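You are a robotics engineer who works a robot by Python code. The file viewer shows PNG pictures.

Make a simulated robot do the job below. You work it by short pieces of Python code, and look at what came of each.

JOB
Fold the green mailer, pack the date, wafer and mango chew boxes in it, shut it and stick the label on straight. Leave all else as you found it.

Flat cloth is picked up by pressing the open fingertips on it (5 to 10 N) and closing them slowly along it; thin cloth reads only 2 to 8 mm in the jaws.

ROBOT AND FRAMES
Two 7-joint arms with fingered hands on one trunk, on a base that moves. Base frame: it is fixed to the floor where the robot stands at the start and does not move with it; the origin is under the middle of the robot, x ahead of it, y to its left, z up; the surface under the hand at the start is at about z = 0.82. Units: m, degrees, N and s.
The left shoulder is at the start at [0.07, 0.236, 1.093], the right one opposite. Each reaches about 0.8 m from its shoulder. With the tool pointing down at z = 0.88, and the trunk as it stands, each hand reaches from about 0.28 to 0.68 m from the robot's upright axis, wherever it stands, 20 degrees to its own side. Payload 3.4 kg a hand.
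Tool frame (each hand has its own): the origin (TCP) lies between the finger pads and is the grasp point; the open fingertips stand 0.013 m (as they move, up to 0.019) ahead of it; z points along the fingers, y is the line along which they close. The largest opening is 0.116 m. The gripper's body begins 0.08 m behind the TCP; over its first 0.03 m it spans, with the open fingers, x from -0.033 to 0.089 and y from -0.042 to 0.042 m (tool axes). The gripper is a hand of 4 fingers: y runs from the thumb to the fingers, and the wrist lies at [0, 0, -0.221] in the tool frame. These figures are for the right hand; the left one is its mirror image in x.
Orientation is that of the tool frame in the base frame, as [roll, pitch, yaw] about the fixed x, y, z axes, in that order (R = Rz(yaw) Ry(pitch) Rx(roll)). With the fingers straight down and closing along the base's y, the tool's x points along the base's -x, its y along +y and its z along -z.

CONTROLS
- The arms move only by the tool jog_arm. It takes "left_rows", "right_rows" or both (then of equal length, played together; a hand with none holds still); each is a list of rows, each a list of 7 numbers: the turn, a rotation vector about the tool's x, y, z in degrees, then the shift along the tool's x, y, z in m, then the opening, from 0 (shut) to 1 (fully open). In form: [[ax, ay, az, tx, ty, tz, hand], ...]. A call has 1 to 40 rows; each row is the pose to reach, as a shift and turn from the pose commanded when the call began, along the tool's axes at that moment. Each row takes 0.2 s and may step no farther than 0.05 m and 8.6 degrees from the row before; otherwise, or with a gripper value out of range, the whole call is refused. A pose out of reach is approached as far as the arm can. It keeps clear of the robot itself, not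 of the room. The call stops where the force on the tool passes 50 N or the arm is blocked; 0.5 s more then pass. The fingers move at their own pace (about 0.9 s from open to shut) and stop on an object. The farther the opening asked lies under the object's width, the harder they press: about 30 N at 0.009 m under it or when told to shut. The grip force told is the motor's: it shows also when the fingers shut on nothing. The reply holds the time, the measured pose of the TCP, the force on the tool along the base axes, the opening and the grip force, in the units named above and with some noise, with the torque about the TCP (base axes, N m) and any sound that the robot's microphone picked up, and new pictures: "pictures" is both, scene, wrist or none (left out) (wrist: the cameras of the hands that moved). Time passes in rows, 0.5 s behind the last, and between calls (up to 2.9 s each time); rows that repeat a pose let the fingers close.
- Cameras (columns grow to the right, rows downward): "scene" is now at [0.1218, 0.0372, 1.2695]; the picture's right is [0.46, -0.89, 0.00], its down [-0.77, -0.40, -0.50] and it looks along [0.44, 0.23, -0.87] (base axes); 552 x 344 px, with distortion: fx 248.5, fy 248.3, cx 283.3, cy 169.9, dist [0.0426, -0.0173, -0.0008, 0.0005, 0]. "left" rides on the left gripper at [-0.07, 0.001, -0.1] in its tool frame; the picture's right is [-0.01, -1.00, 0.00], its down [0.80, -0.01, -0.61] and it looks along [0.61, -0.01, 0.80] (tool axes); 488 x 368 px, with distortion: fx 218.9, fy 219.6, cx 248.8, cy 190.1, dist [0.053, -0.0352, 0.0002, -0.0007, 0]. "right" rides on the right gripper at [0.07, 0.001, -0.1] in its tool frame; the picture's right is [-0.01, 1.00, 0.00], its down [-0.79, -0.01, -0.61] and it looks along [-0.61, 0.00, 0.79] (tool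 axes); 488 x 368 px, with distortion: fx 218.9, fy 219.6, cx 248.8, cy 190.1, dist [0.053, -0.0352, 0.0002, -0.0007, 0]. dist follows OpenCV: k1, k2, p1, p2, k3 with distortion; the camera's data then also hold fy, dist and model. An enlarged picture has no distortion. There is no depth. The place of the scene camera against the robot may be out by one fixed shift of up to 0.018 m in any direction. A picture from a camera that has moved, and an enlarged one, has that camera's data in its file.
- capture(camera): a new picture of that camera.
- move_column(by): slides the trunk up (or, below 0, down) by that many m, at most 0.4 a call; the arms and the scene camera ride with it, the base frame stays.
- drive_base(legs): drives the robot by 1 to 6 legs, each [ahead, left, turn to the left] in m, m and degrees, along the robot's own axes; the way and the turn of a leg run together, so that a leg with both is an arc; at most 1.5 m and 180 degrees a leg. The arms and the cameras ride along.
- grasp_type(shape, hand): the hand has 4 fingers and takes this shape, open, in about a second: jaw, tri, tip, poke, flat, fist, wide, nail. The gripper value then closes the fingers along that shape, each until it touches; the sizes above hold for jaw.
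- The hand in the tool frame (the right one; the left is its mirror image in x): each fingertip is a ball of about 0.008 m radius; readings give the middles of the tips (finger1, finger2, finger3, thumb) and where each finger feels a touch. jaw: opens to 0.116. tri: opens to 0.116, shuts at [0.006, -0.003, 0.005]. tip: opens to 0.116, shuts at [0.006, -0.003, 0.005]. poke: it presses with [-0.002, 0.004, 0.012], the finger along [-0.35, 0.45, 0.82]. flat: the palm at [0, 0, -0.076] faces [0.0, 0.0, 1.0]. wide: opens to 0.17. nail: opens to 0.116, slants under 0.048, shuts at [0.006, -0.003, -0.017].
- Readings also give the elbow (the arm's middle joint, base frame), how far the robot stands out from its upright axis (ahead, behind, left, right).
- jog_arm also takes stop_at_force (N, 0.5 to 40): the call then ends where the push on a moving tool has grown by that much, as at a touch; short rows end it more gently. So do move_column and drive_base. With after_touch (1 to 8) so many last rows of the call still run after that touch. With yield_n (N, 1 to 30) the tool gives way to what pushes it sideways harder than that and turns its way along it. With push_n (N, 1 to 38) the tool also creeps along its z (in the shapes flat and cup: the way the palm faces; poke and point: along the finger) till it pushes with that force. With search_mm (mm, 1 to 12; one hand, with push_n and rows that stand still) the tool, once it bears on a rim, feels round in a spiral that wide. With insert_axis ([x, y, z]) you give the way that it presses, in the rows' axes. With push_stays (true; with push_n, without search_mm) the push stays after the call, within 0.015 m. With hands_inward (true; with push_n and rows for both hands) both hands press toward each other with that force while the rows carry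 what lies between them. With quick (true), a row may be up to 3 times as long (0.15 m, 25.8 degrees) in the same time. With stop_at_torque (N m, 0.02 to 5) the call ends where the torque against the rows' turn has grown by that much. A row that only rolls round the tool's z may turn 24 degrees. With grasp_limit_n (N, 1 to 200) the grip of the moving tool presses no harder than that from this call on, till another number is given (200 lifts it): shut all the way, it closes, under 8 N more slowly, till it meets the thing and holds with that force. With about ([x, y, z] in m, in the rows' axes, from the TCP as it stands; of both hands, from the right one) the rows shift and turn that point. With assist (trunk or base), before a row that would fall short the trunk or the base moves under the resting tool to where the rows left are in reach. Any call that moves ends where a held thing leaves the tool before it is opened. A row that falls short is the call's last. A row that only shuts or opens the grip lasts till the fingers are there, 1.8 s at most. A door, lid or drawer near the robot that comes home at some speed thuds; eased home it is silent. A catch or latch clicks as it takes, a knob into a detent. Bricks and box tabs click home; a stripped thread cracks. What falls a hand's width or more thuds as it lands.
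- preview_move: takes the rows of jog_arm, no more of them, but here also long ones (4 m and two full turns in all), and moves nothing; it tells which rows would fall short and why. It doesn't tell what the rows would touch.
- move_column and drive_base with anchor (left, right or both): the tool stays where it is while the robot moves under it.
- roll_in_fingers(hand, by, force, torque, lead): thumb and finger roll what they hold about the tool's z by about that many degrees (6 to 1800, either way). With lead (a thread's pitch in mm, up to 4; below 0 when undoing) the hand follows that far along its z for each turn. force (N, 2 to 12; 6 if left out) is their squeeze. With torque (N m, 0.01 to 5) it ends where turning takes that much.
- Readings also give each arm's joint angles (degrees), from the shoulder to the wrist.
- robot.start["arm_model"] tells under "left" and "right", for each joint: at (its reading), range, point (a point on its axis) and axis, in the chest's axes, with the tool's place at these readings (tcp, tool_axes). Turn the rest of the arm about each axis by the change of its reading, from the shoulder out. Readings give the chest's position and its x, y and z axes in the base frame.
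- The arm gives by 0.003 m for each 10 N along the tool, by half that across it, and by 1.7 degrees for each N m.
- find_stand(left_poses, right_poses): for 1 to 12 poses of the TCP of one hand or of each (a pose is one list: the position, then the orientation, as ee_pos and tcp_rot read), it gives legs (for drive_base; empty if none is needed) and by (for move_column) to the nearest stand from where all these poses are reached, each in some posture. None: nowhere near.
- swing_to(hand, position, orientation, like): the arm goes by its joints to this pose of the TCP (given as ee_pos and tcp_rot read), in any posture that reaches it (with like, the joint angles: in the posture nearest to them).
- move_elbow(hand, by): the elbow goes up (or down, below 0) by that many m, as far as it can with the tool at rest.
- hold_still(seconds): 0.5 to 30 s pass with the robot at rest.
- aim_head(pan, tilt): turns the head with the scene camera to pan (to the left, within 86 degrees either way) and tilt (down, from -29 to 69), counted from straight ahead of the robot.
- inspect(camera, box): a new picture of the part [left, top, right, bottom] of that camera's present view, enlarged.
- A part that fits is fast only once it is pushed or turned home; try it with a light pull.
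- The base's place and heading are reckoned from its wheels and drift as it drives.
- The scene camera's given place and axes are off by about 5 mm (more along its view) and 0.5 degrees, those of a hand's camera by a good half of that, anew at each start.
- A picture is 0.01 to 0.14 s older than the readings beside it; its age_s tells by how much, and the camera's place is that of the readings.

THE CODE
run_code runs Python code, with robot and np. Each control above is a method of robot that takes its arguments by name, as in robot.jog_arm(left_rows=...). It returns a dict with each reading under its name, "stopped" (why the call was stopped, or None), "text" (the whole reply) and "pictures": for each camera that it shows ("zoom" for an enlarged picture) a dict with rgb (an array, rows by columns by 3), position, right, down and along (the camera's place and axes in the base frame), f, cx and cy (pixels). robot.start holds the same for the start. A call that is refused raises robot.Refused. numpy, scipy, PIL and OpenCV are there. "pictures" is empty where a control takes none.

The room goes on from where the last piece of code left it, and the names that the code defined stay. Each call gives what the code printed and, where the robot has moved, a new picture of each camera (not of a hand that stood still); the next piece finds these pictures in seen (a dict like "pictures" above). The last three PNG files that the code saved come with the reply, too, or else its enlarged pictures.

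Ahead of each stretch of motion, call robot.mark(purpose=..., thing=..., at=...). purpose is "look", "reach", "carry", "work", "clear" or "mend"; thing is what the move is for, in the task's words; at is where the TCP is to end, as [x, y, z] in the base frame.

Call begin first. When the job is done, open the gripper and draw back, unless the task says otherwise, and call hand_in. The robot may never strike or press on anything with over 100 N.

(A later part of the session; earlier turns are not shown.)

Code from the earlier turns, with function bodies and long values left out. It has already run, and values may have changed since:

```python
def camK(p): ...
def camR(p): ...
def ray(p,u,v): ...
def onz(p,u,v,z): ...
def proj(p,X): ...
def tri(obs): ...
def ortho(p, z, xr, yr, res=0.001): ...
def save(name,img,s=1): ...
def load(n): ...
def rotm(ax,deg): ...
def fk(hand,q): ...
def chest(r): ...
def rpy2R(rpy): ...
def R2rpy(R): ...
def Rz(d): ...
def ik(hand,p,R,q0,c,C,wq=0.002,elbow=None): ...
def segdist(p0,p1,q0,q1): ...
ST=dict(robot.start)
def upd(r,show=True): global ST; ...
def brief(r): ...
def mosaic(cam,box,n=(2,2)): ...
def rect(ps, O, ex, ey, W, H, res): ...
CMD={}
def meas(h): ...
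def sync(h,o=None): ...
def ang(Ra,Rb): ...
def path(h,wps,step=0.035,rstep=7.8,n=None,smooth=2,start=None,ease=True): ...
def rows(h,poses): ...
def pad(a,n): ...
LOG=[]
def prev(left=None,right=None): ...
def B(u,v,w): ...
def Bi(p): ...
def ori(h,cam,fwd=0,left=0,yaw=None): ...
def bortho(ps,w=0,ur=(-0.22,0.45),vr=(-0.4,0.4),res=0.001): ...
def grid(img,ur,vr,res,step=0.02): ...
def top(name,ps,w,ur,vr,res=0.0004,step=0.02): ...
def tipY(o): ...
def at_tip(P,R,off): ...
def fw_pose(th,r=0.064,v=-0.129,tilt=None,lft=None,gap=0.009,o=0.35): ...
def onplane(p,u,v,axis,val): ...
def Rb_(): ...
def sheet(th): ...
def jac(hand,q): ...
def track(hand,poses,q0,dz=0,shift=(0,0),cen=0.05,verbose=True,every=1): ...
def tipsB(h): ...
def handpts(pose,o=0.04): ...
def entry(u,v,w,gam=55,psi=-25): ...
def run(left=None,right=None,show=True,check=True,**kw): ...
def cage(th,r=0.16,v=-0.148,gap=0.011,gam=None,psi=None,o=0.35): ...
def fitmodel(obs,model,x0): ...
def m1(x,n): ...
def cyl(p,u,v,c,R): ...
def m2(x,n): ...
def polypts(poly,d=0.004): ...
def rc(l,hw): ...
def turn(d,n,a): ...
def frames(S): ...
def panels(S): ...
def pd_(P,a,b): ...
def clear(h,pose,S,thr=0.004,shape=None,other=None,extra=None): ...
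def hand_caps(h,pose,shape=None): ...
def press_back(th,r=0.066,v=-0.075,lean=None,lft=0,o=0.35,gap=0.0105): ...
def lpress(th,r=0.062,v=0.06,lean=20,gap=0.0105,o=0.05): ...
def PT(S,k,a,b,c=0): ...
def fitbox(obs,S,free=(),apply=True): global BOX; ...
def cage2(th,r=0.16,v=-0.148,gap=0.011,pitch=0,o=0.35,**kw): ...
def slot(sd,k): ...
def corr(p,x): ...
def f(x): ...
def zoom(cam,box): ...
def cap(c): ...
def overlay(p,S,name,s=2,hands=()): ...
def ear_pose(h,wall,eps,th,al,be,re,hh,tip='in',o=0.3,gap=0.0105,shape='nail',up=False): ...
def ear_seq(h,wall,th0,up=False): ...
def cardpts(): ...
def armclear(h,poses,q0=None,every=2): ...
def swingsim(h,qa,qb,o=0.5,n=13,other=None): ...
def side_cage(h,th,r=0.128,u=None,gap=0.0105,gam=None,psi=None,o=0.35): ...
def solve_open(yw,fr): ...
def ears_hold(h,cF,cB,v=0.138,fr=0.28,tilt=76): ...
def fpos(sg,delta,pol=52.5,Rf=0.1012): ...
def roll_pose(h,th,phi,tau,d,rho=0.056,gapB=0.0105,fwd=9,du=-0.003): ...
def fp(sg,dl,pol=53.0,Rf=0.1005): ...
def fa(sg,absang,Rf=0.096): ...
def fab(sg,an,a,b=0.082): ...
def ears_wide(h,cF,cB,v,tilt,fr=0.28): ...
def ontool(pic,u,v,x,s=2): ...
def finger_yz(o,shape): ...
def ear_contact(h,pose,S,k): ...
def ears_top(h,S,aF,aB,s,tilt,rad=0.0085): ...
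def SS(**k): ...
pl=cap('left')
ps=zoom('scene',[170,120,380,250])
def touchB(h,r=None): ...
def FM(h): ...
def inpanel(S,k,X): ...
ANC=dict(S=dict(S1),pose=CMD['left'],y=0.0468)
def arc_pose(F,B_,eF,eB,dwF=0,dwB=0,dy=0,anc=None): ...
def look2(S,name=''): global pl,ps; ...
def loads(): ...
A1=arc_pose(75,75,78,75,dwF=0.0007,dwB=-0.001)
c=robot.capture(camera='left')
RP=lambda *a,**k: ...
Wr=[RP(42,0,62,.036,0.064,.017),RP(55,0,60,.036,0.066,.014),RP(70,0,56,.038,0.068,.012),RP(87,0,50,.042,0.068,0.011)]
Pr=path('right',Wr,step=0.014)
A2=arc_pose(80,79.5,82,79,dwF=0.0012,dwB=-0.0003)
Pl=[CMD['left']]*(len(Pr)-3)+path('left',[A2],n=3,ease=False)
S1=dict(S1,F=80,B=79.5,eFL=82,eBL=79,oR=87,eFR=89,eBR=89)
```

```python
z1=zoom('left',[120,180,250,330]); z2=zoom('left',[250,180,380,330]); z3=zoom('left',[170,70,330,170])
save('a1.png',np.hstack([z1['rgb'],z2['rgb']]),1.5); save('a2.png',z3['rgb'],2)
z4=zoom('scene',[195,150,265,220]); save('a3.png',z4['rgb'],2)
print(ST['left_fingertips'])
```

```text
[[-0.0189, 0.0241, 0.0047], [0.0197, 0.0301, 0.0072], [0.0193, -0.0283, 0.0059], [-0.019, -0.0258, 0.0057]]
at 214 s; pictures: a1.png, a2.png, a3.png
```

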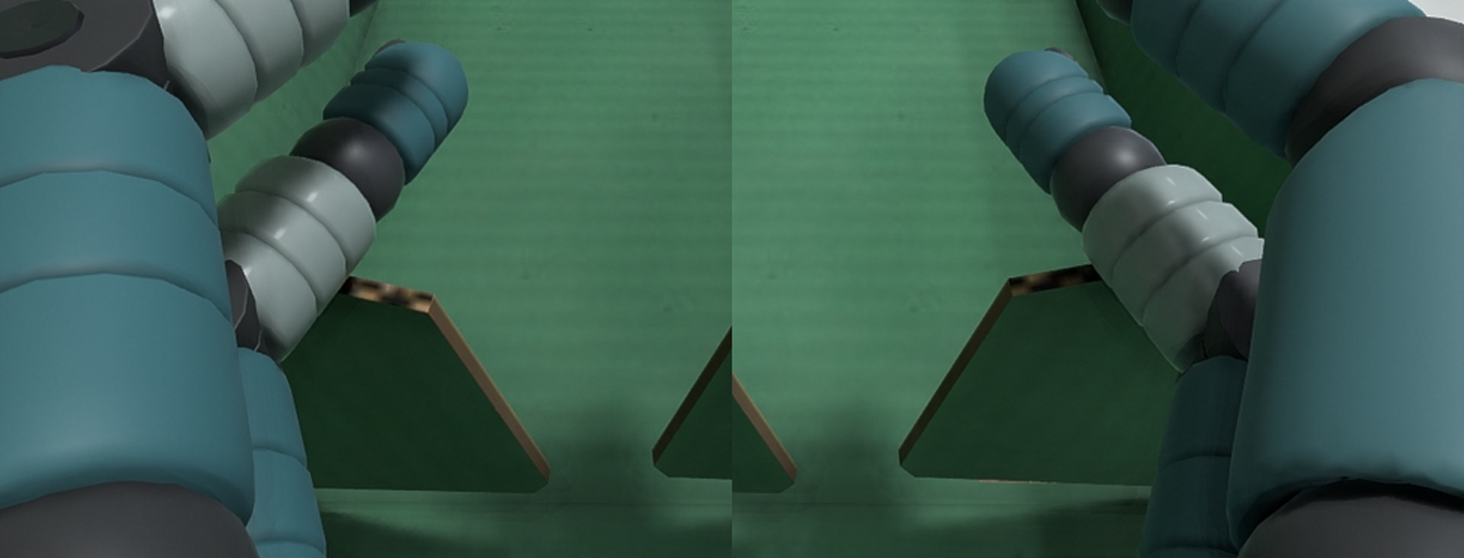

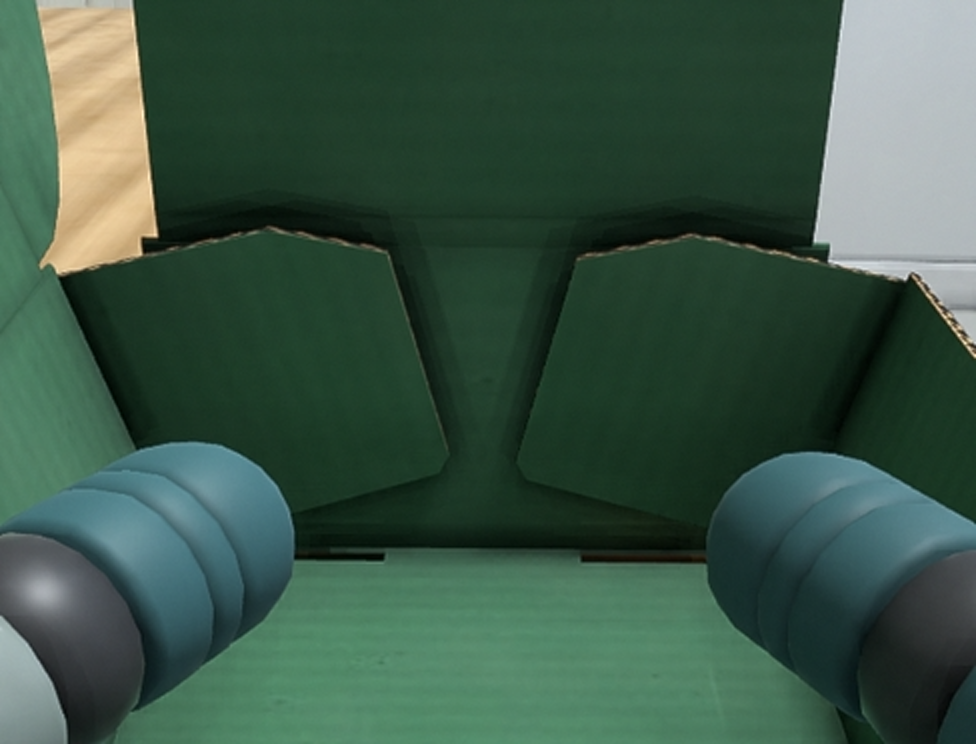

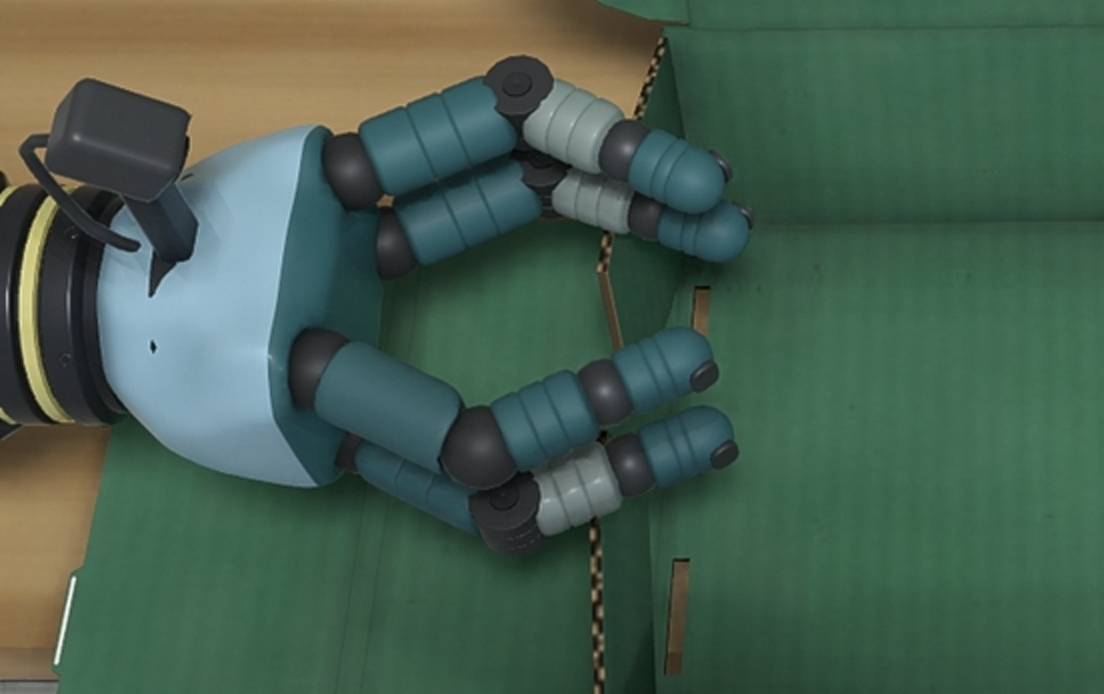

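```python
p,R,o=CMD['left']; A3=(p+[0,0,0.001],R,0.06)
robot.mark(purpose='work',thing='green mailer: draw front and back walls upright by the left ears',at=[float(x) for x in A3[0]])
r=run(left=path('left',[A3],n=4,ease=False)); loads(); look2(S1)
```

```text
t=216.4 stopped=None
 left: p=[0.2931, 0.111, 0.9245] rpy=[150.0, 89.3, 78.5] F=[1.0, 1.6, 6.3] M=[0.13, 0.11, -0.01] open=0.0082 grip=0.1 q=[18.8, 36.9, -45.8, 66.2, 143.8, -73.3, -29.9] elb=[-0.0364, 0.3024, 1.0878]
 right: p=[0.3746, -0.1511, 0.9619] rpy=[129.6, 5.7, -168.7] F=[0.0, -0.5, 0.0] M=[0.01, 0.02, 0.02] open=0.0255 grip=0.0 q=[38.5, 74.7, -69.6, 110.4, 121.2, -37.7, -83.4] elb=[0.2223, -0.5388, 1.2331]
 left_touch: [None, [0.0257, 0.0325, -0.0218], [0.0254, -0.0311, -0.0186], None]
 right_touch: [[0.0235, 0.023, 0.0141], None, None, None]
 left joints allow a turn about the tool's z of: [150.0, -210.0]
  err left [-2.1 -0.3  1.6] 0.4
F [1.5 1.2 6.3] M [ 0.16  0.06 -0.01] touch [None, [0.0319, 0.1324, 0.0792], [-0.0317, 0.1291, 0.0791], None] tips y [0.013, 0.0145, -0.0131, -0.0138]
at 217 s; pictures: scene, left, a_left.png, a_scene.png
```

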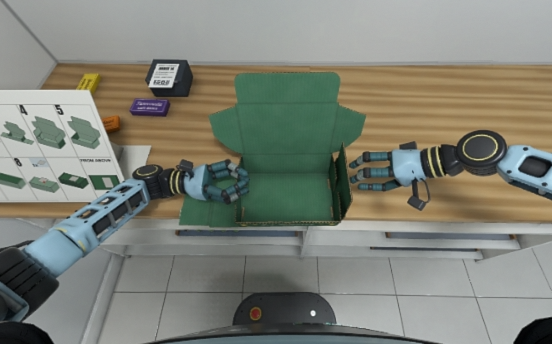

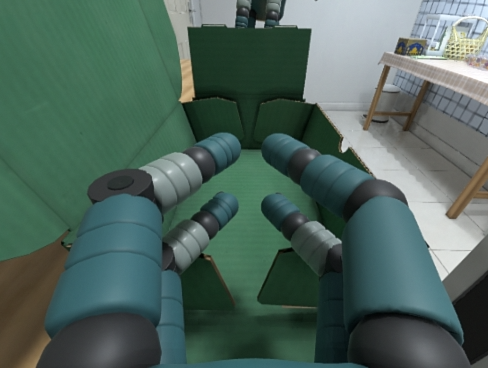

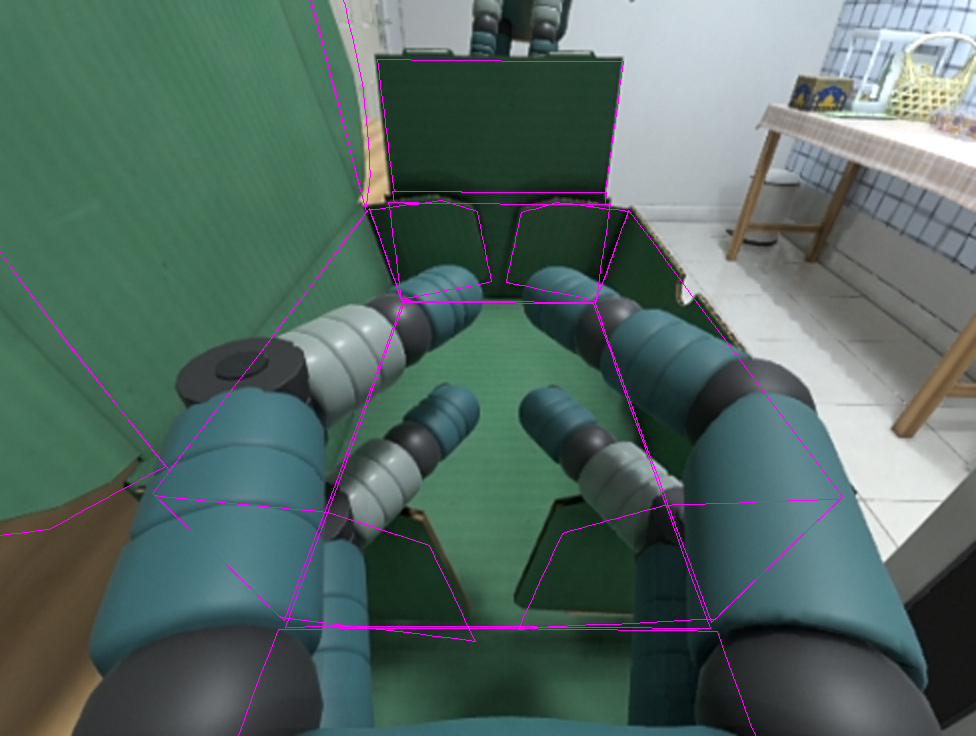

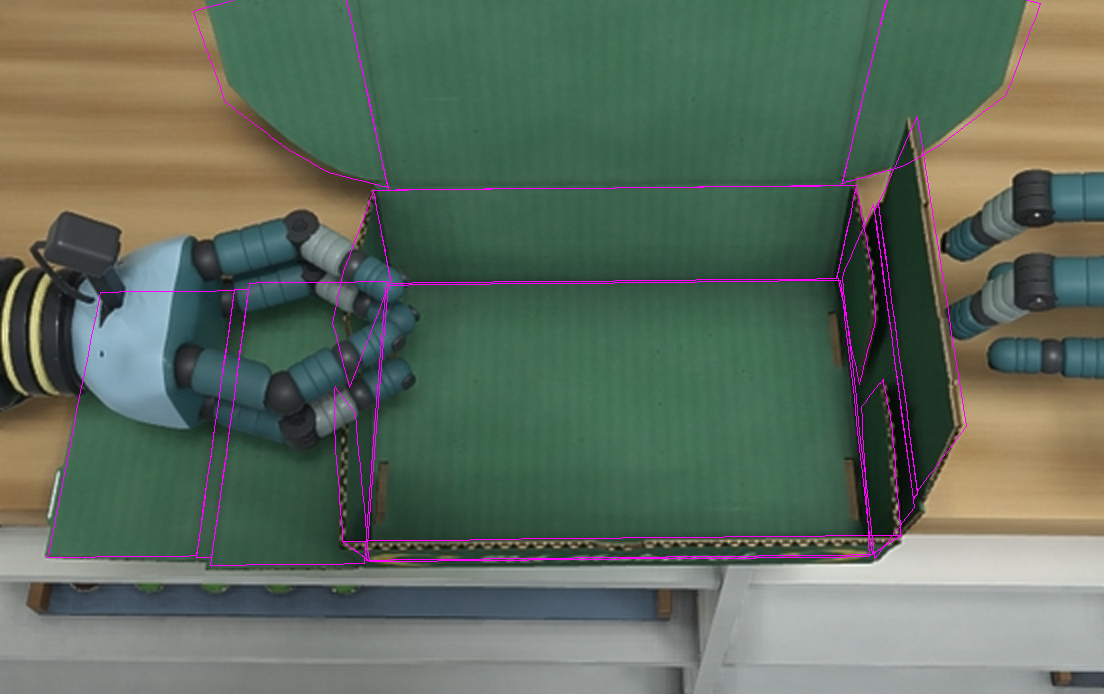

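```python
S1=dict(S1,F=82,B=82,eFL=85,eBL=81,oR=90,eFR=90,eBR=90)
RL=[(90,0,50,.042,.068,.0105),(90,20,42,.05,.066,.0105),(90,45,30,.062,.063,.011),(90,70,21,.078,.060,.011),(90,90,17,.085,.058,.011),(90,110,8,.085,.056,.011),(90,135,0,.071,.056,.011),(90,160,-8,.05,.056,.011),(90,178,-8,.031,.056,.0105)]
oth=hand_caps('left',CMD['left'])
for a in RL:
    q=RP(*a); print(a[:2],Bi(q[0]).round(3),round(q[2],2),clear('right',q,dict(S1,oR=a[0],iR=a[1]),thr=0.006,other=oth))
P=path('right',[RP(*a) for a in RL],step=0.015)
print(len(P),robot.preview_move(right_rows=rows('right',P[:40]))['text'][:200])
_=track('right',[RP(*a) for a in RL],ST['right_joint angles'])
```

```text
(90, 0) [-0.004 -0.158  0.143] 0.22 f1tip/iR:-1.0 f1dist/iR:1.4 f2tip/iR:3.4
(90, 20) [-0.004 -0.137  0.14 ] 0.29 f1tip/iR:-2.1 f1dist/iR:3.1 f2tip/iR:3.1
(90, 45) [-0.004 -0.118  0.128] 0.4 f1tip/iR:-2.4 f2tip/iR:3.2 f1dist/iR:5.6
(90, 70) [-0.004 -0.11   0.107] 0.53 f1tip/iR:-3.1 f2tip/iR:2.8 thtip/oR:4.7 thtip/sR:4.7
(90, 90) [-0.004 -0.107  0.087] 0.59 f1tip/iR:-3.3 f2tip/iR:2.4 thtip/oR:5.8
(90, 110) [-0.004 -0.109  0.073] 0.59 f1tip/iR:-2.3 f2tip/iR:2.8
(90, 135) [-0.004 -0.11   0.055] 0.47 f1tip/iR:-1.1 f2tip/iR:3.1
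(90, 160) [-0.004 -0.117  0.04 ] 0.29 f1tip/iR:0.1 f3tip/oR:2.3 f2tip/iR:3.0 thtip/oR:3.1 f3tip/eBR:5.3 f3dist/oR:5.9
(90, 178) [-0.004 -0.124  0.032] 0.13 f1tip/iR:0.6 f3tip/oR:0.6 thtip/oR:1.2 f2tip/iR:1.6 f3tip/eBR:3.4 thtip/eFR:4.3 f3dist/oR:5.0
12 every row is in reach
right fingertips at the last pose, as now bent (base frame): [[0.339, -0.098, 0.84], [0.375, -0.087, 0.846], [0.388, -0.126, 0.852], [0.352, -0.139, 0.846]]
0 [ 36.  72. -66. 110. 117. -39. -80.] err 0 0 elbow [-0.27 -0.48  0.4 ] wrist [-0.04 -0.33  0.28]
1 [ 42.  69. -70. 115.  97. -40. -59.] err 0 0 elbow [-0.26 -0.47  0.4 ] wrist [-0.04 -0.28  0.3 ]
2 [ 47.  62. -74. 118.  74. -50. -38.] err 0 0 elbow [-0.23 -0.46  0.38] wrist [-0.04 -0.23  0.32]
3 [ 49.  55. -76. 116.  63. -59. -29.] err 0 0 elbow [-0.21 -0.44  0.37] wrist [-0.04 -0.19  0.31]
4 [ 48.  51. -78. 114.  58. -62. -26.] err 0 0 elbow [-0.2  -0.42  0.36] wrist [-0.04 -0.17  0.3 ]
5 [ 49.  45. -80. 111.  51. -71. -22.] err 0 0 elbow [-0.18 -0.4   0.35] wrist [-0.04 -0.14  0.29]
6 [ 51.  40. -84. 107.  47. -78. -19.] err 0 0 elbow [-0.17 -0.38  0.34] wrist [-0.04 -0.11  0.27]
7 [ 53.  34. -89. 102.  44. -83. -17.] err 0 0 elbow [-0.15 -0.36  0.34] wrist [-0.04 -0.09  0.26]
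8 [ 52.  35. -89. 102.  44. -81. -18.] err 0 0 elbow [-0.16 -0.36  0.33] wrist [-0.04 -0.09  0.25]
at 217 s; pictures: scene
```

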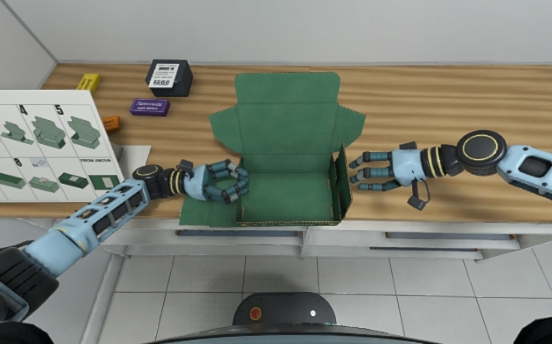

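```python
p,R,o=CMD['left']; A4=(p+[0,0,-0.0025],R,0.015)
RL[1]=(90,20,42,.05,.066,.012); RL[2]=(90,45,30,.062,.063,.0125); RL[3]=(90,70,21,.078,.060,.013)
Pr=[CMD['right']]+path('right',[RP(*a) for a in RL[:4]],step=0.008,rstep=4.5)
Pl=path('left',[A4],n=3,ease=False)
robot.mark(purpose='work',thing='green mailer: roll the right inner wall over the ears',at=[float(x) for x in Pr[-1][0]])
r=run(left=Pl,right=Pr); loads(); print(FM('right'),touchB('right'))
S1=dict(S1,iR=70); look2(S1)
```

```text
t=219.7 stopped=None
 left: p=[0.293, 0.1113, 0.9218] rpy=[150.8, 89.2, 79.3] F=[0.0, 0.4, 5.9] M=[0.13, 0.07, -0.01] open=0.0052 grip=18.2 q=[19.0, 36.0, -46.0, 64.3, 143.6, -74.1, -30.7] elb=[-0.0334, 0.2972, 1.0934]
 right: p=[0.3595, -0.0969, 0.9295] rpy=[158.8, 8.3, -164.8] F=[0.3, 0.2, 1.7] M=[0.04, 0.05, 0.03] open=0.0641 grip=0.0 q=[52.7, 55.9, -81.0, 116.9, 63.4, -57.2, -27.0] elb=[0.275, -0.4714, 1.2032]
 left_touch: [None, [0.0259, 0.0289, -0.0223], [0.0262, -0.0276, -0.0184], None]
 right_touch: [[0.0231, 0.0485, 0.0133], None, None, None]
 left joints allow a turn about the tool's z of: [150.0, -210.0]
 right joints allow a turn about the tool's z of: [250.0, -150.0]
  err left [-2.2  0.   1.4] 0.3
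  err right [-0.4  2.2  0.9] 0.1
F [0.1 0.4 5.9] M [ 0.15  0.03 -0.01] touch [None, [0.0283, 0.1332, 0.0764], [-0.0282, 0.1293, 0.0756], None] tips y [0.0046, 0.0045, -0.0047, -0.0055]
(array([0.3, 0.1, 1.7]), array([0.05, 0.03, 0.03])) [array([-0.0242, -0.0567,  0.1113]), None, None, None]
at 220 s; pictures: scene, right, left, a_left.png, a_scene.png
```

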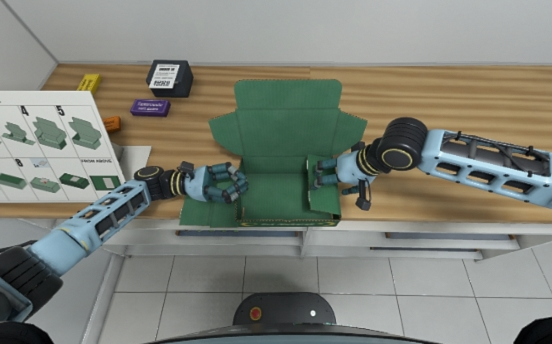

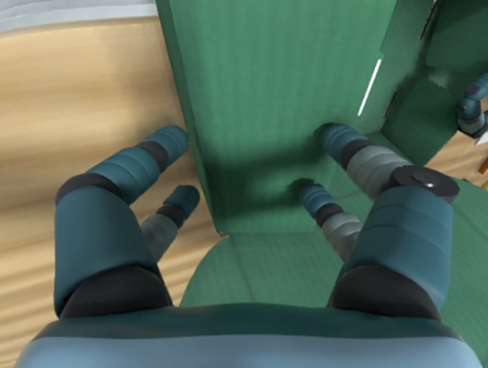

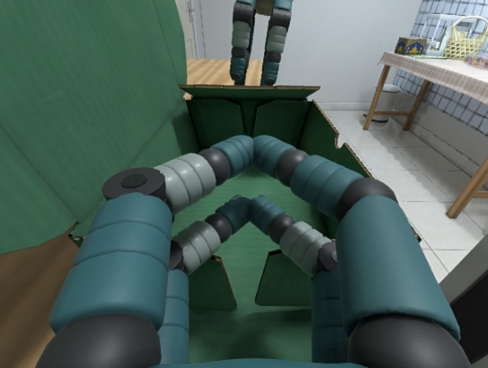

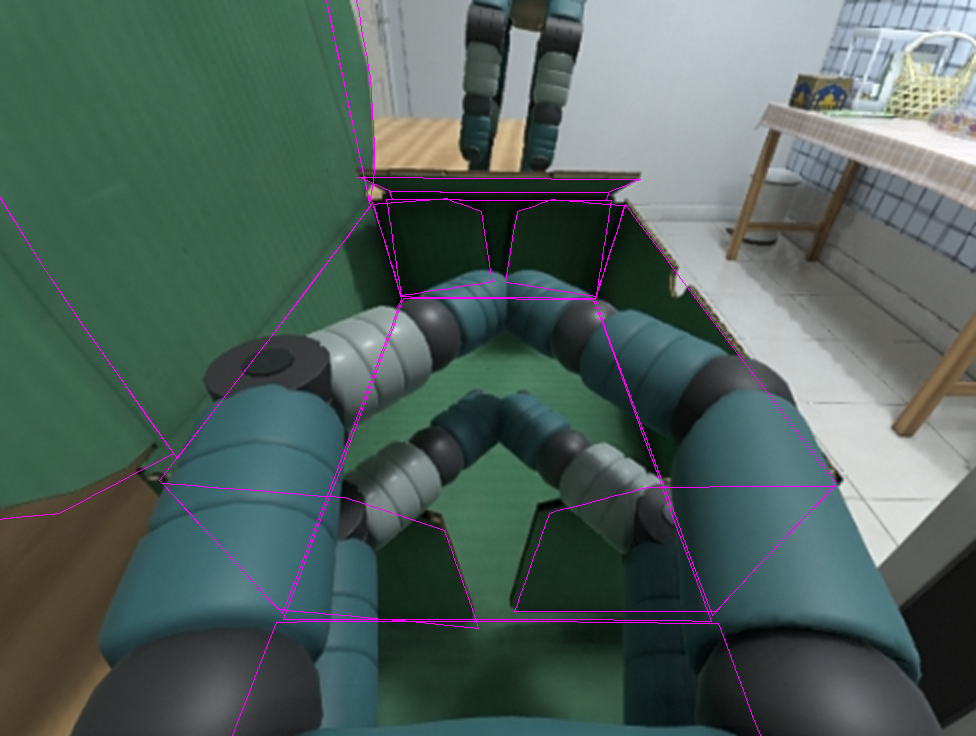

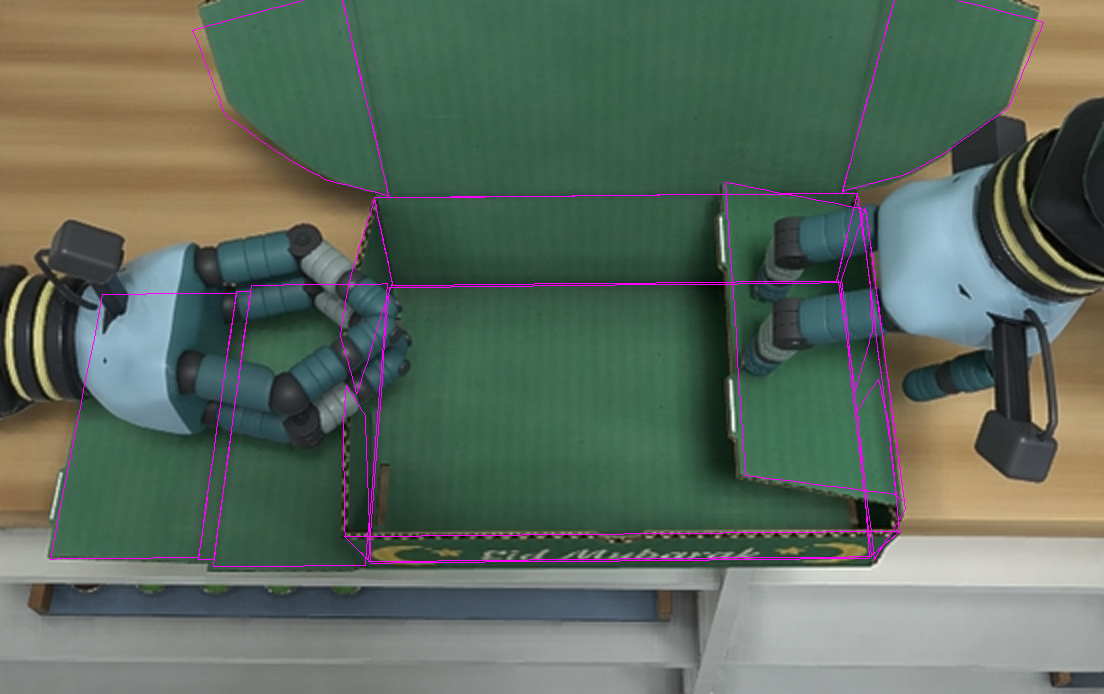

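```python
RL[4:]=[(90,90,17,.083,.056,.013),(90,110,8,.081,.054,.0125),(90,138,0,.066,.054,.0115),(90,160,-8,.048,.054,.011),(90,178,-8,.031,.054,.0105)]
for a in RL[4:]:
    q=RP(*a); print(a[:2],Bi(q[0]).round(3),round(q[2],2),clear('right',q,dict(S1,oR=a[0],iR=a[1]),thr=0.008,other=oth))
Pr=path('right',[RP(*a) for a in RL[4:7]],step=0.008,rstep=4.5)
robot.mark(purpose='work',thing='green mailer: roll the right inner wall over the ears',at=[float(x) for x in Pr[-1][0]])
r=run(right=Pr); loads(); print(FM('right'),touchB('right'))
S1=dict(S1,iR=138); look2(S1)
```

```text
(90, 90) [-0.004 -0.108  0.089] 0.58 f1tip/iR:-1.2 f2tip/iR:4.4 thtip/oR:5.9 f3tip/oR:7.7
(90, 110) [-0.004 -0.108  0.075] 0.56 f1tip/iR:-0.9 f2tip/iR:4.5 thtip/oR:7.8
(90, 138) [-0.004 -0.111  0.054] 0.43 f1tip/iR:-0.4 f2tip/iR:3.5 thtip/oR:4.0 f3tip/oR:4.2 thtip/eFR:7.0 f3tip/eBR:7.1
(90, 160) [-0.004 -0.116  0.042] 0.28 f1tip/iR:0.1 f3tip/oR:1.1 thtip/oR:1.7 f2tip/iR:2.8 f3tip/eBR:4.0 f3dist/oR:4.7 thtip/eFR:4.7
(90, 178) [-0.004 -0.124  0.034] 0.13 f1tip/iR:0.6 f3tip/oR:0.6 thtip/oR:1.4 f2tip/iR:1.6 f3tip/eBR:3.5 thtip/eFR:4.4 f3dist/oR:5.1
t=222.1 stopped=None
 left: p=[0.293, 0.1112, 0.9216] rpy=[146.4, 89.2, 74.8] F=[0.4, 0.3, 3.9] M=[0.07, 0.03, 0.0] open=0.0052 grip=17.9 q=[19.0, 36.0, -45.9, 64.4, 143.6, -74.0, -30.8] elb=[-0.0334, 0.2972, 1.0934]
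 right: p=[0.3575, -0.0965, 0.8752] rpy=[-179.9, 8.9, -161.7] F=[-0.1, -0.1, 2.6] M=[0.05, 0.04, -0.03] open=0.052 grip=0.1 q=[53.9, 39.9, -88.4, 107.5, 47.8, -75.6, -17.1] elb=[0.2977, -0.4032, 1.1702]
 left_touch: [None, [0.0264, 0.0304, -0.022], [0.0259, -0.0267, -0.0176], None]
 right_touch: [[0.0187, 0.034, 0.0097], None, None, None]
 right joints allow a turn about the tool's z of: [250.0, -180.0]
  err right [-2.5  2.9  1. ] 0.2
F [0.5 0.2 3.9] M [0.08 0.01 0.  ] touch [None, [0.0298, 0.1328, 0.0757], [-0.0273, 0.1284, 0.0757], None] tips y [0.0046, 0.0045, -0.0047, -0.0055]
(array([-0.1, -0.1,  2.6]), array([ 0.06,  0.02, -0.03])) [array([-0.0221, -0.0729,  0.0427]), None, None, None]
at 222 s; pictures: scene, right, left, a_left.png, a_scene.png
```

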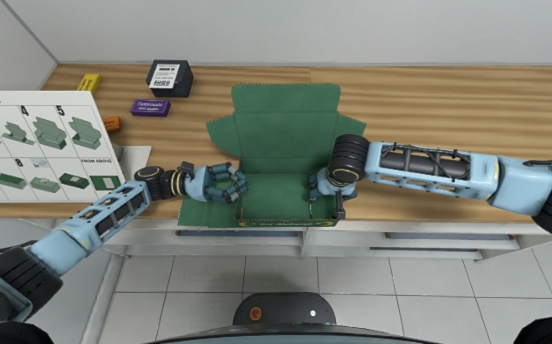

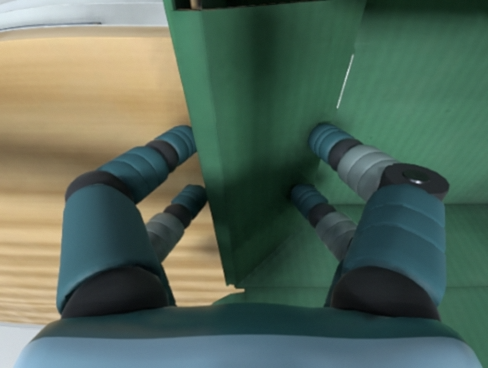

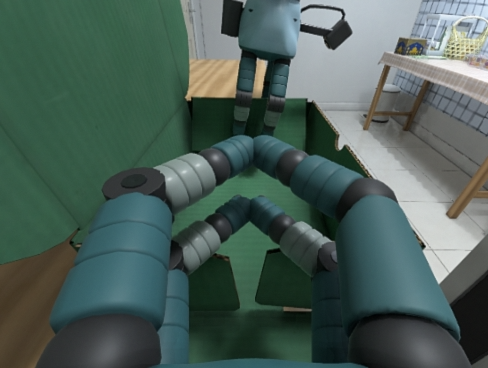

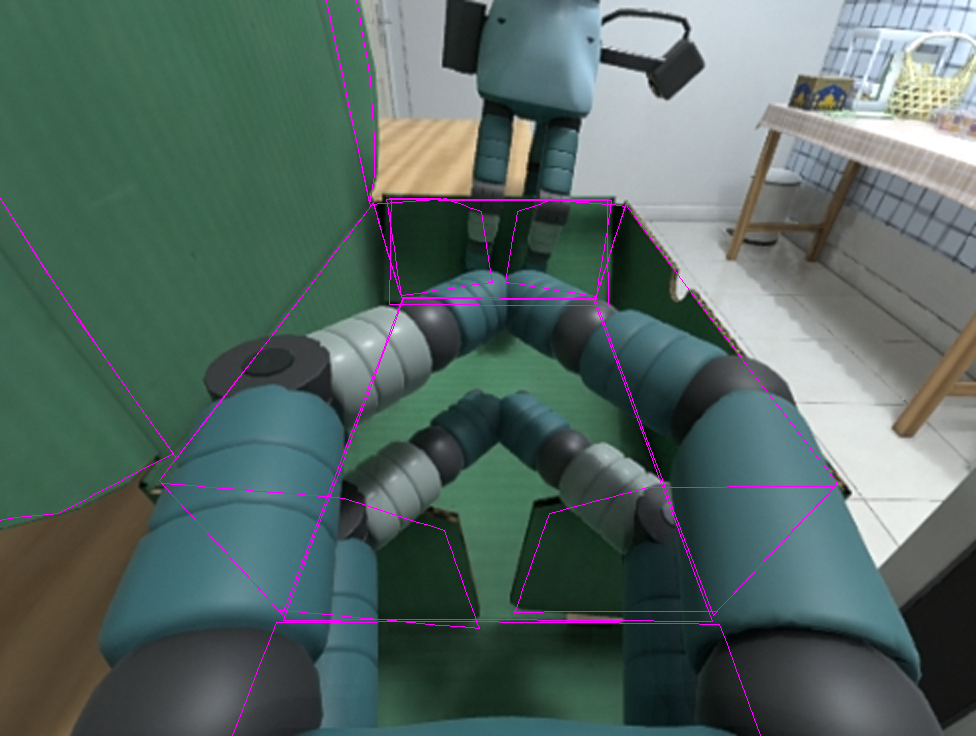

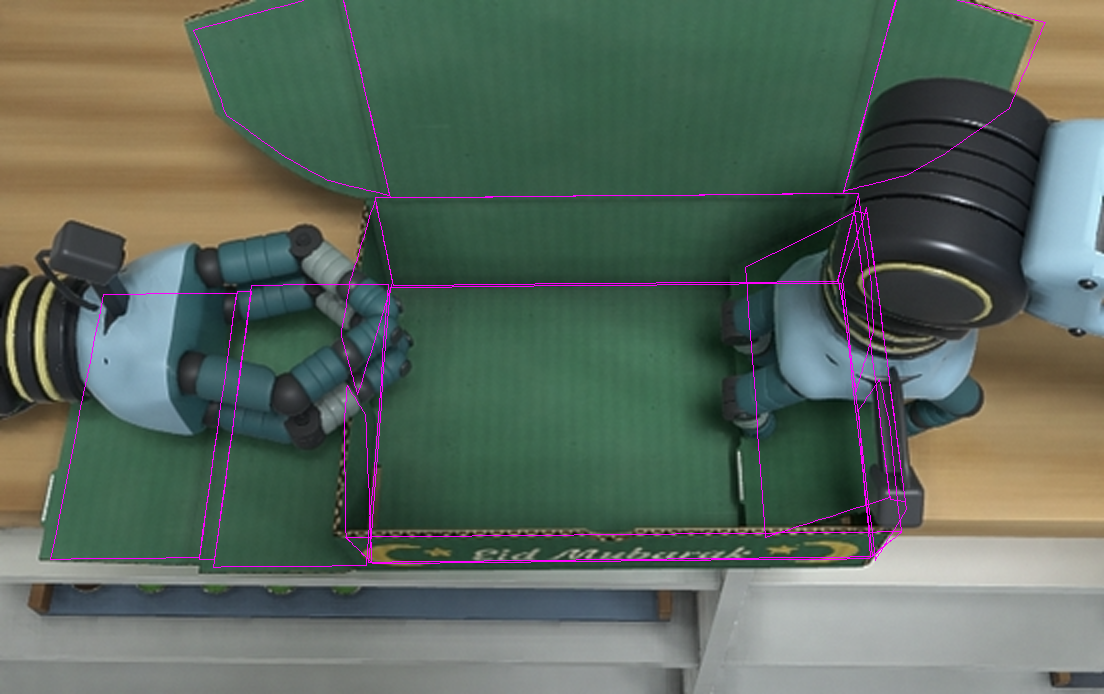

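```python
Pr=path('right',[RP(*a) for a in RL[7:9]]+[RP(90,180,-8,.026,.054,.0095)],step=0.005,rstep=3,n=8)
robot.mark(purpose='work',thing='green mailer: press the right inner wall out against the ears',at=[float(x) for x in Pr[-1][0]])
r=run(right=Pr,grasp_limit_n=18); loads(); print(FM('right'),touchB('right'),ST['right_fingertips']); print([l for l in r['text'].split('\n') if 'sound' in l or 'click' in l])
S1=dict(S1,iR=178); look2(S1)
```

```text
t=224.4 stopped=None
 left: p=[0.2927, 0.1114, 0.9215] rpy=[146.2, 89.2, 74.7] F=[0.7, 0.7, 2.8] M=[0.06, 0.05, 0.02] open=0.0052 grip=18.2 q=[19.1, 35.8, -46.0, 64.0, 143.6, -74.2, -30.8] elb=[-0.0317, 0.2976, 1.0913]
 right: p=[0.3628, -0.111, 0.856] rpy=[-171.7, 9.0, -160.3] F=[-1.3, -0.4, 11.8] M=[0.09, -0.04, 0.04] open=0.0188 grip=17.9 q=[55.0, 35.6, -92.9, 102.9, 44.6, -80.1, -15.3] elb=[0.3009, -0.3823, 1.1689]
 left_touch: [None, [0.0261, 0.0306, -0.0215], [0.0261, -0.0263, -0.0182], None]
 right_touch: [[0.0188, 0.006, 0.001], [-0.0173, 0.0051, 0.0021], [-0.0183, -0.0056, -0.0001], [0.0179, -0.0037, -0.0003]]
 right joints allow a turn about the tool's z of: [250.0, -180.0]
  err right [-1.7  1.9  3.3] 0.2
F [0.9 0.4 2.8] M [0.07 0.03 0.02] touch [None, [0.0298, 0.1326, 0.0759], [-0.0271, 0.1292, 0.0754], None] tips y [0.0046, 0.0045, -0.0047, -0.0055]
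(array([-1.4,  0. , 11.8]), array([ 0.07, -0.07,  0.04])) [array([-0.0232, -0.117 ,  0.0312]), array([ 0.0126, -0.1173,  0.0359]), array([ 0.0132, -0.1275,  0.0398]), array([-0.0225, -0.1264,  0.034 ])] [[0.0181, 0.0108, 0.001], [-0.0197, 0.0094, 0.001], [-0.0194, -0.0105, -0.0001], [0.0189, -0.0089, 0.0018]]
[]
at 224 s; pictures: scene, right, a_left.png, a_scene.png
```

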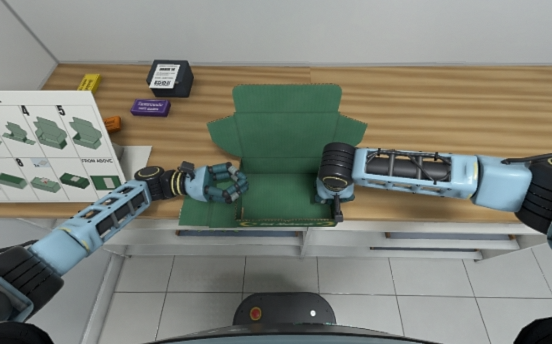

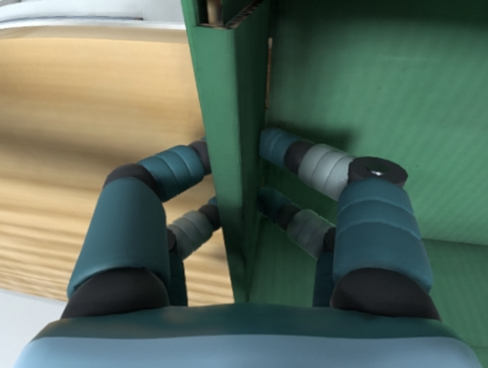

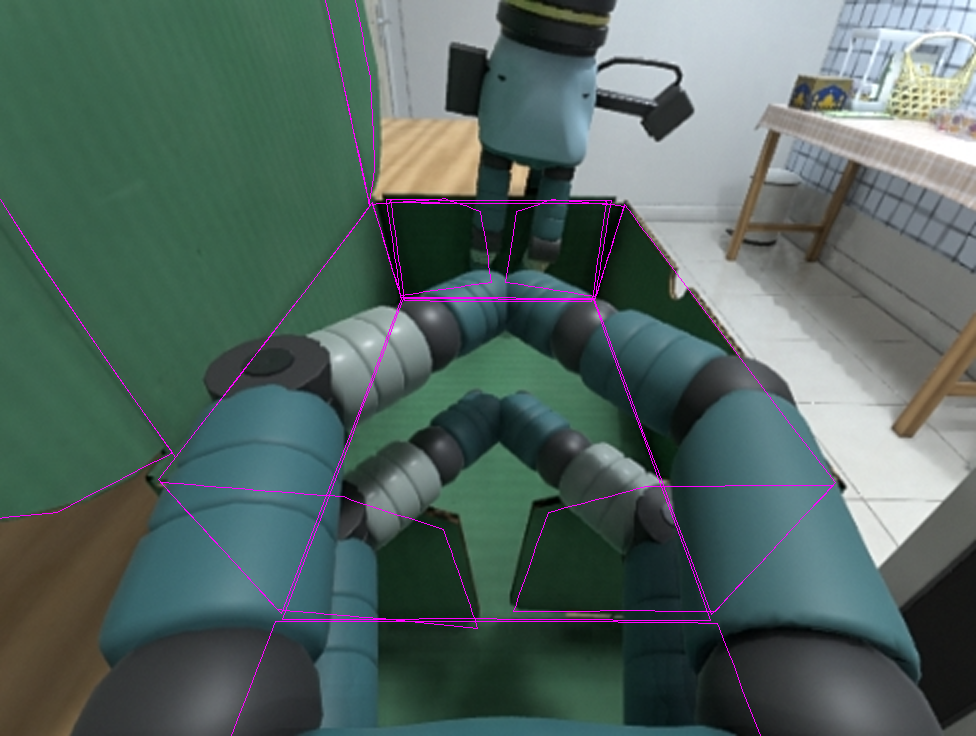

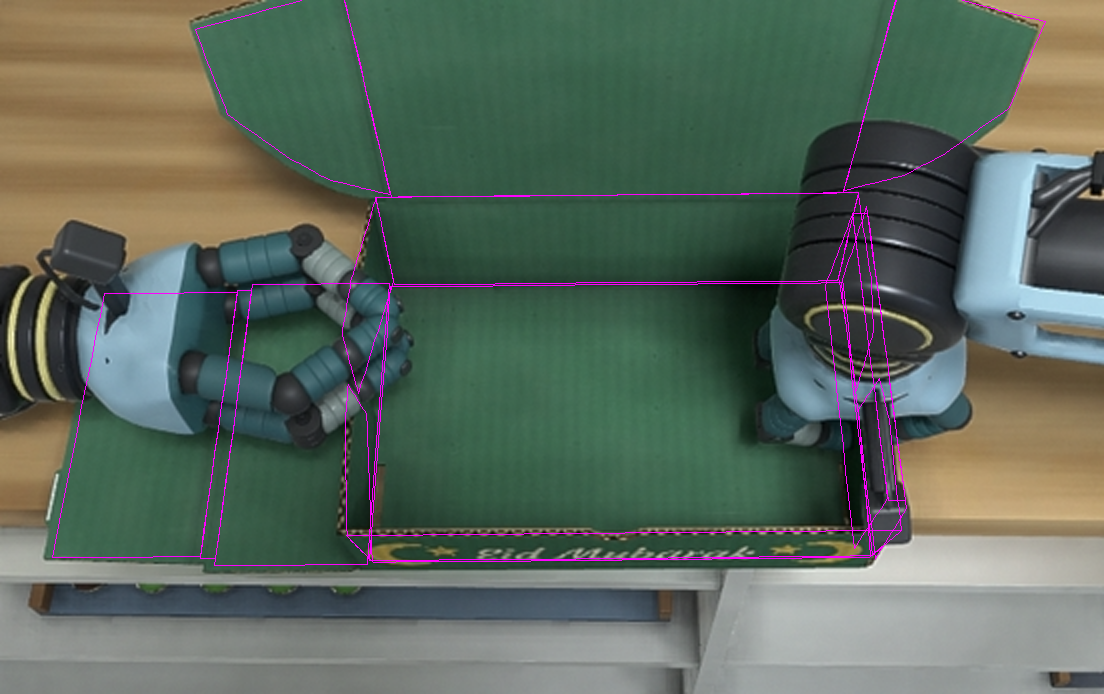

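```python
print(r['text'][:900]); print([k for k in r if k not in ST or 'sound' in k])
z1=zoom('right',[220,10,310,130]); z2=zoom('right',[160,0,290,60]); save('a1.png',z1['rgb'],2); save('a2.png',z2['rgb'],2)
z3=zoom('scene',[315,190,350,230]); save('a3.png',z3['rgb'],2)
```

```text
clock: 224.4
left_ee_pos: [0.2927, 0.1114, 0.9215]
left_tcp_rot: [146.2, 89.2, 74.7]
left_ft_force: [0.7, 0.7, 2.8]
left_moment: [0.06, 0.05, 0.02]
left_opening: 0.0052
left_grip_force: 18.2
left_shape: wide
left_fingertips: [[-0.0199, 0.0046, 0.0022], [0.0185, 0.0045, 0.0024], [0.0184, -0.0047, 0.0019], [-0.0191, -0.0055, 0.0021]]
left_touch: [-, [0.0261, 0.0306, -0.0215], [0.0261, -0.0263, -0.0182], -]
left_joint angles: [19.1, 35.8, -46.0, 64.0, 143.6, -74.2, -30.8]
left_elbow: [-0.0317, 0.2976, 1.0913]
right_ee_pos: [0.3628, -0.111, 0.856]
right_tcp_rot: [-171.7, 9.0, -160.3]
right_ft_force: [-1.3, -0.4, 11.8]
right_moment: [0.09, -0.04, 0.04]
right_opening: 0.0188
right_grip_force: 17.9
right_shape: jaw
right_fingertips: [[0.0181, 0.0108, 0.001], [-0.0197, 0.0094, 0.001], [-0.0194, -0.0105, -0.0001], [0.0189, -0.0089, 0.0018]]
right_touch: [[0.0188, 0.006, 0.001], [-0.0173, 0.0051, 
[]
at 224 s; pictures: a1.png, a2.png, a3.png
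```

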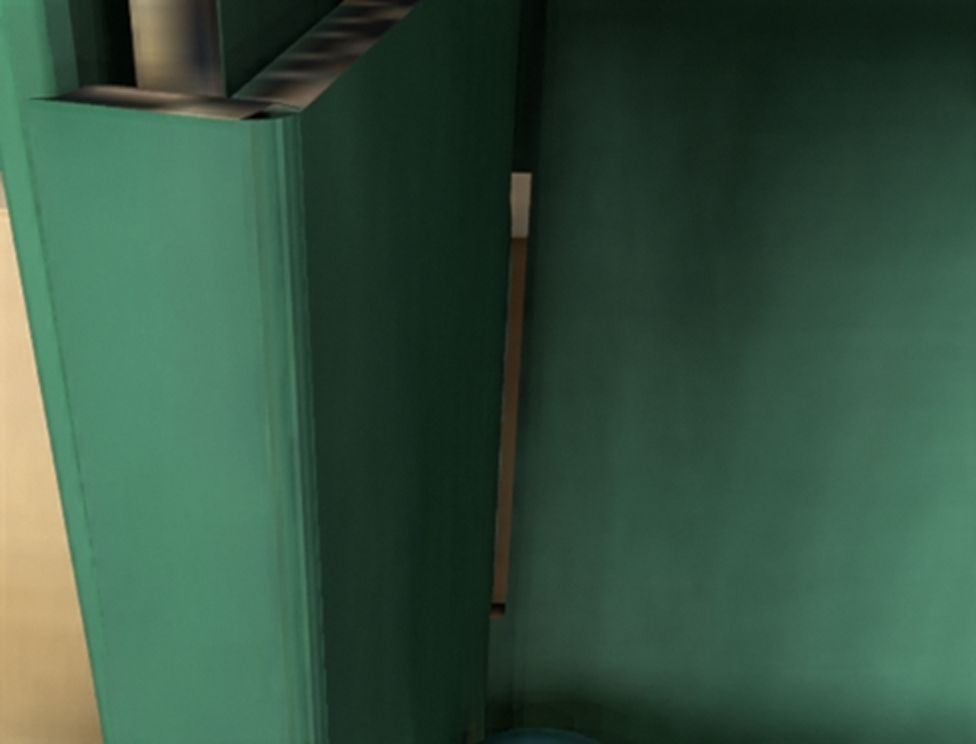

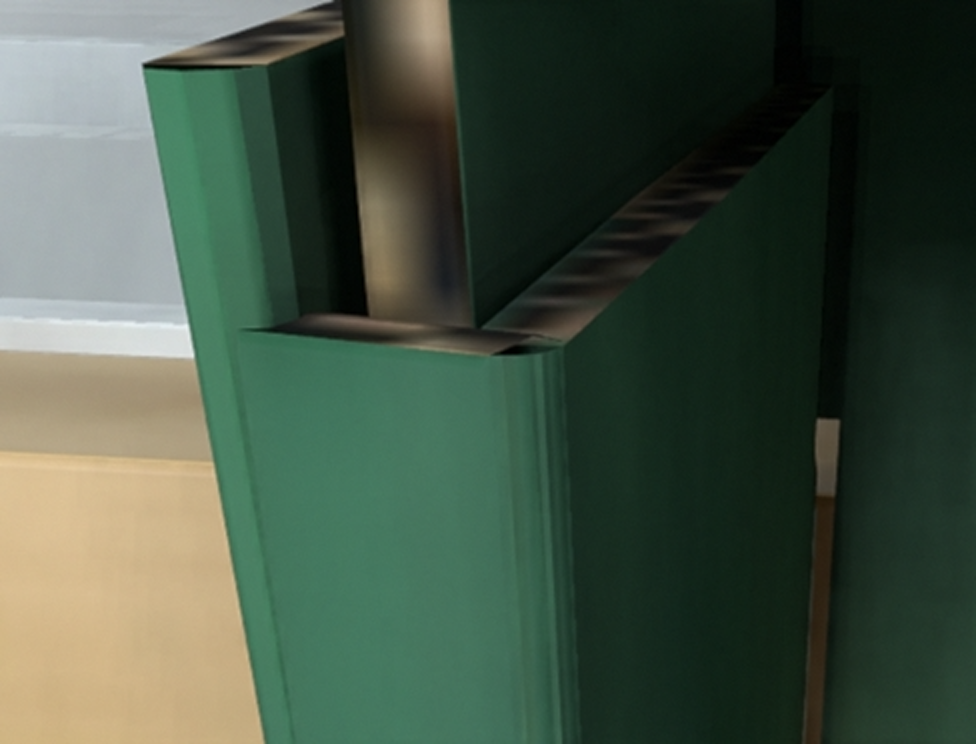

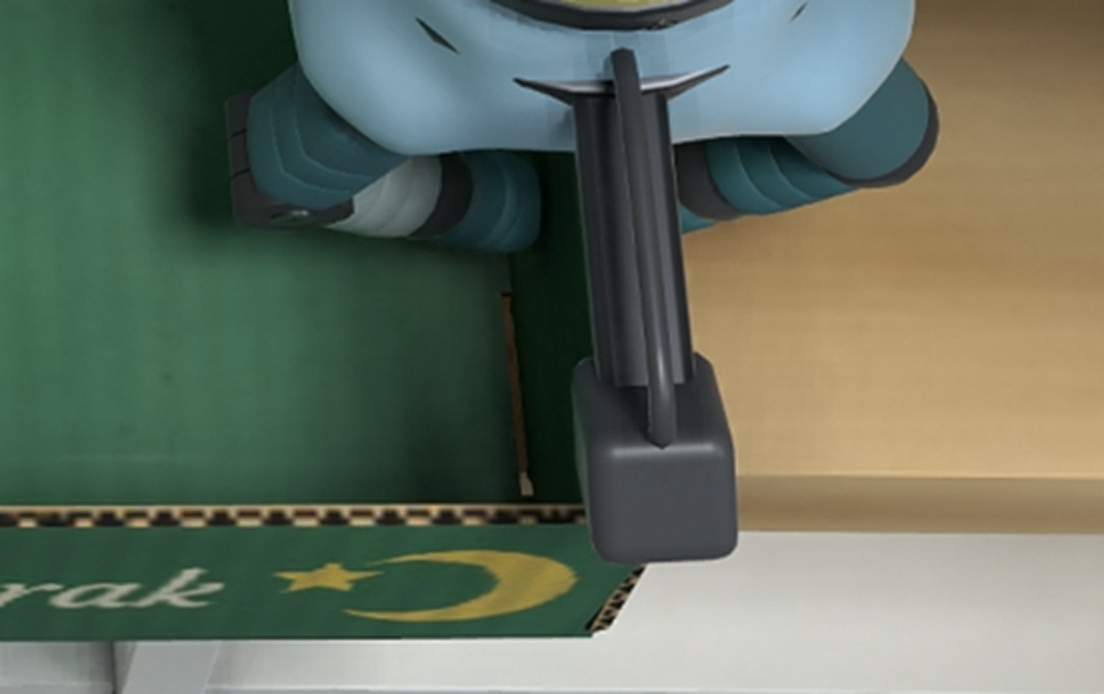

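```python
print([ (i,[l for l in x['text'].split('\n') if 'click' in l or 'sound' in l or 'heard' in l]) for i,x in enumerate(LOG) if any(w in x['text'] for w in('click','sound','heard'))])
def snd(r): print('SOUND:',[l for l in r['text'].split('\n') if any(w in l for w in('click','sound','heard','thud'))])
p,R,o=CMD['right']; Pr=path('right',[(p+[0,0,-0.005],R,o)],n=4,ease=False)
p,R,o=CMD['left']; Pl=path('left',[(p+[0,0,-0.002],R,o)],n=4,ease=False)
robot.mark(purpose='work',thing='green mailer: press the right inner wall down till the tabs click',at=[float(x) for x in Pr[-1][0]])
r=run(left=Pl,right=Pr); snd(r); loads(); print(FM('right'),touchB('right'),ST['right_fingertips'])
z1=zoom('right',[220,10,310,130]); z2=zoom('right',[160,0,290,60]); save('a1.png',z1['rgb'],1.5); save('a2.png',z2['rgb'],1.5)
```

```text
[]
t=225.3 stopped=None
 left: p=[0.2925, 0.1124, 0.9204] rpy=[140.7, 89.2, 69.2] F=[0.6, 0.5, 6.8] M=[0.14, 0.08, -0.01] open=0.0051 grip=17.8 q=[19.3, 35.5, -46.0, 63.3, 143.5, -74.5, -31.0] elb=[-0.0312, 0.2975, 1.0899]
 right: p=[0.3626, -0.111, 0.8558] rpy=[-171.7, 9.4, -160.2] F=[0.5, 0.5, 20.8] M=[0.08, -0.08, 0.03] open=0.0178 grip=18.0 q=[54.9, 35.6, -92.9, 102.8, 44.2, -79.8, -15.3] elb=[0.3009, -0.3823, 1.1689]
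 left_touch: [None, [0.0258, 0.0295, -0.0203], [0.0264, -0.0265, -0.018], None]
 right_touch: [[0.0191, 0.0058, 0.0025], [-0.0187, 0.0049, 0.0022], [-0.0193, -0.0052, 0.0011], [0.0179, -0.0036, -0.0004]]
 left joints allow a turn about the tool's z of: [150.0, -210.0]
 right joints allow a turn about the tool's z of: [250.0, -180.0]
  err left [-2.7  1.1  2. ] 0.4
  err right [-1.9  1.9  8.1] 0.5
SOUND: []
F [0.7 0.3 6.8] M [ 0.16  0.03 -0.01] touch [None, [0.0288, 0.1324, 0.0751], [-0.0272, 0.13, 0.074], None] tips y [0.0046, 0.0045, -0.0047, -0.0055]
(array([ 0.6,  0.3, 20.8]), array([ 0.05, -0.1 ,  0.03])) [array([-0.0234, -0.1174,  0.0294]), array([ 0.0138, -0.1173,  0.036 ]), array([ 0.0142, -0.1272,  0.0386]), array([-0.0227, -0.1263,  0.0338])] [[0.0181, 0.0108, 0.001], [-0.0197, 0.0094, 0.001], [-0.0191, -0.0099, 0.002], [0.0189, -0.0089, 0.0018]]
at 225 s; pictures: scene, left, a1.png, a2.png
```

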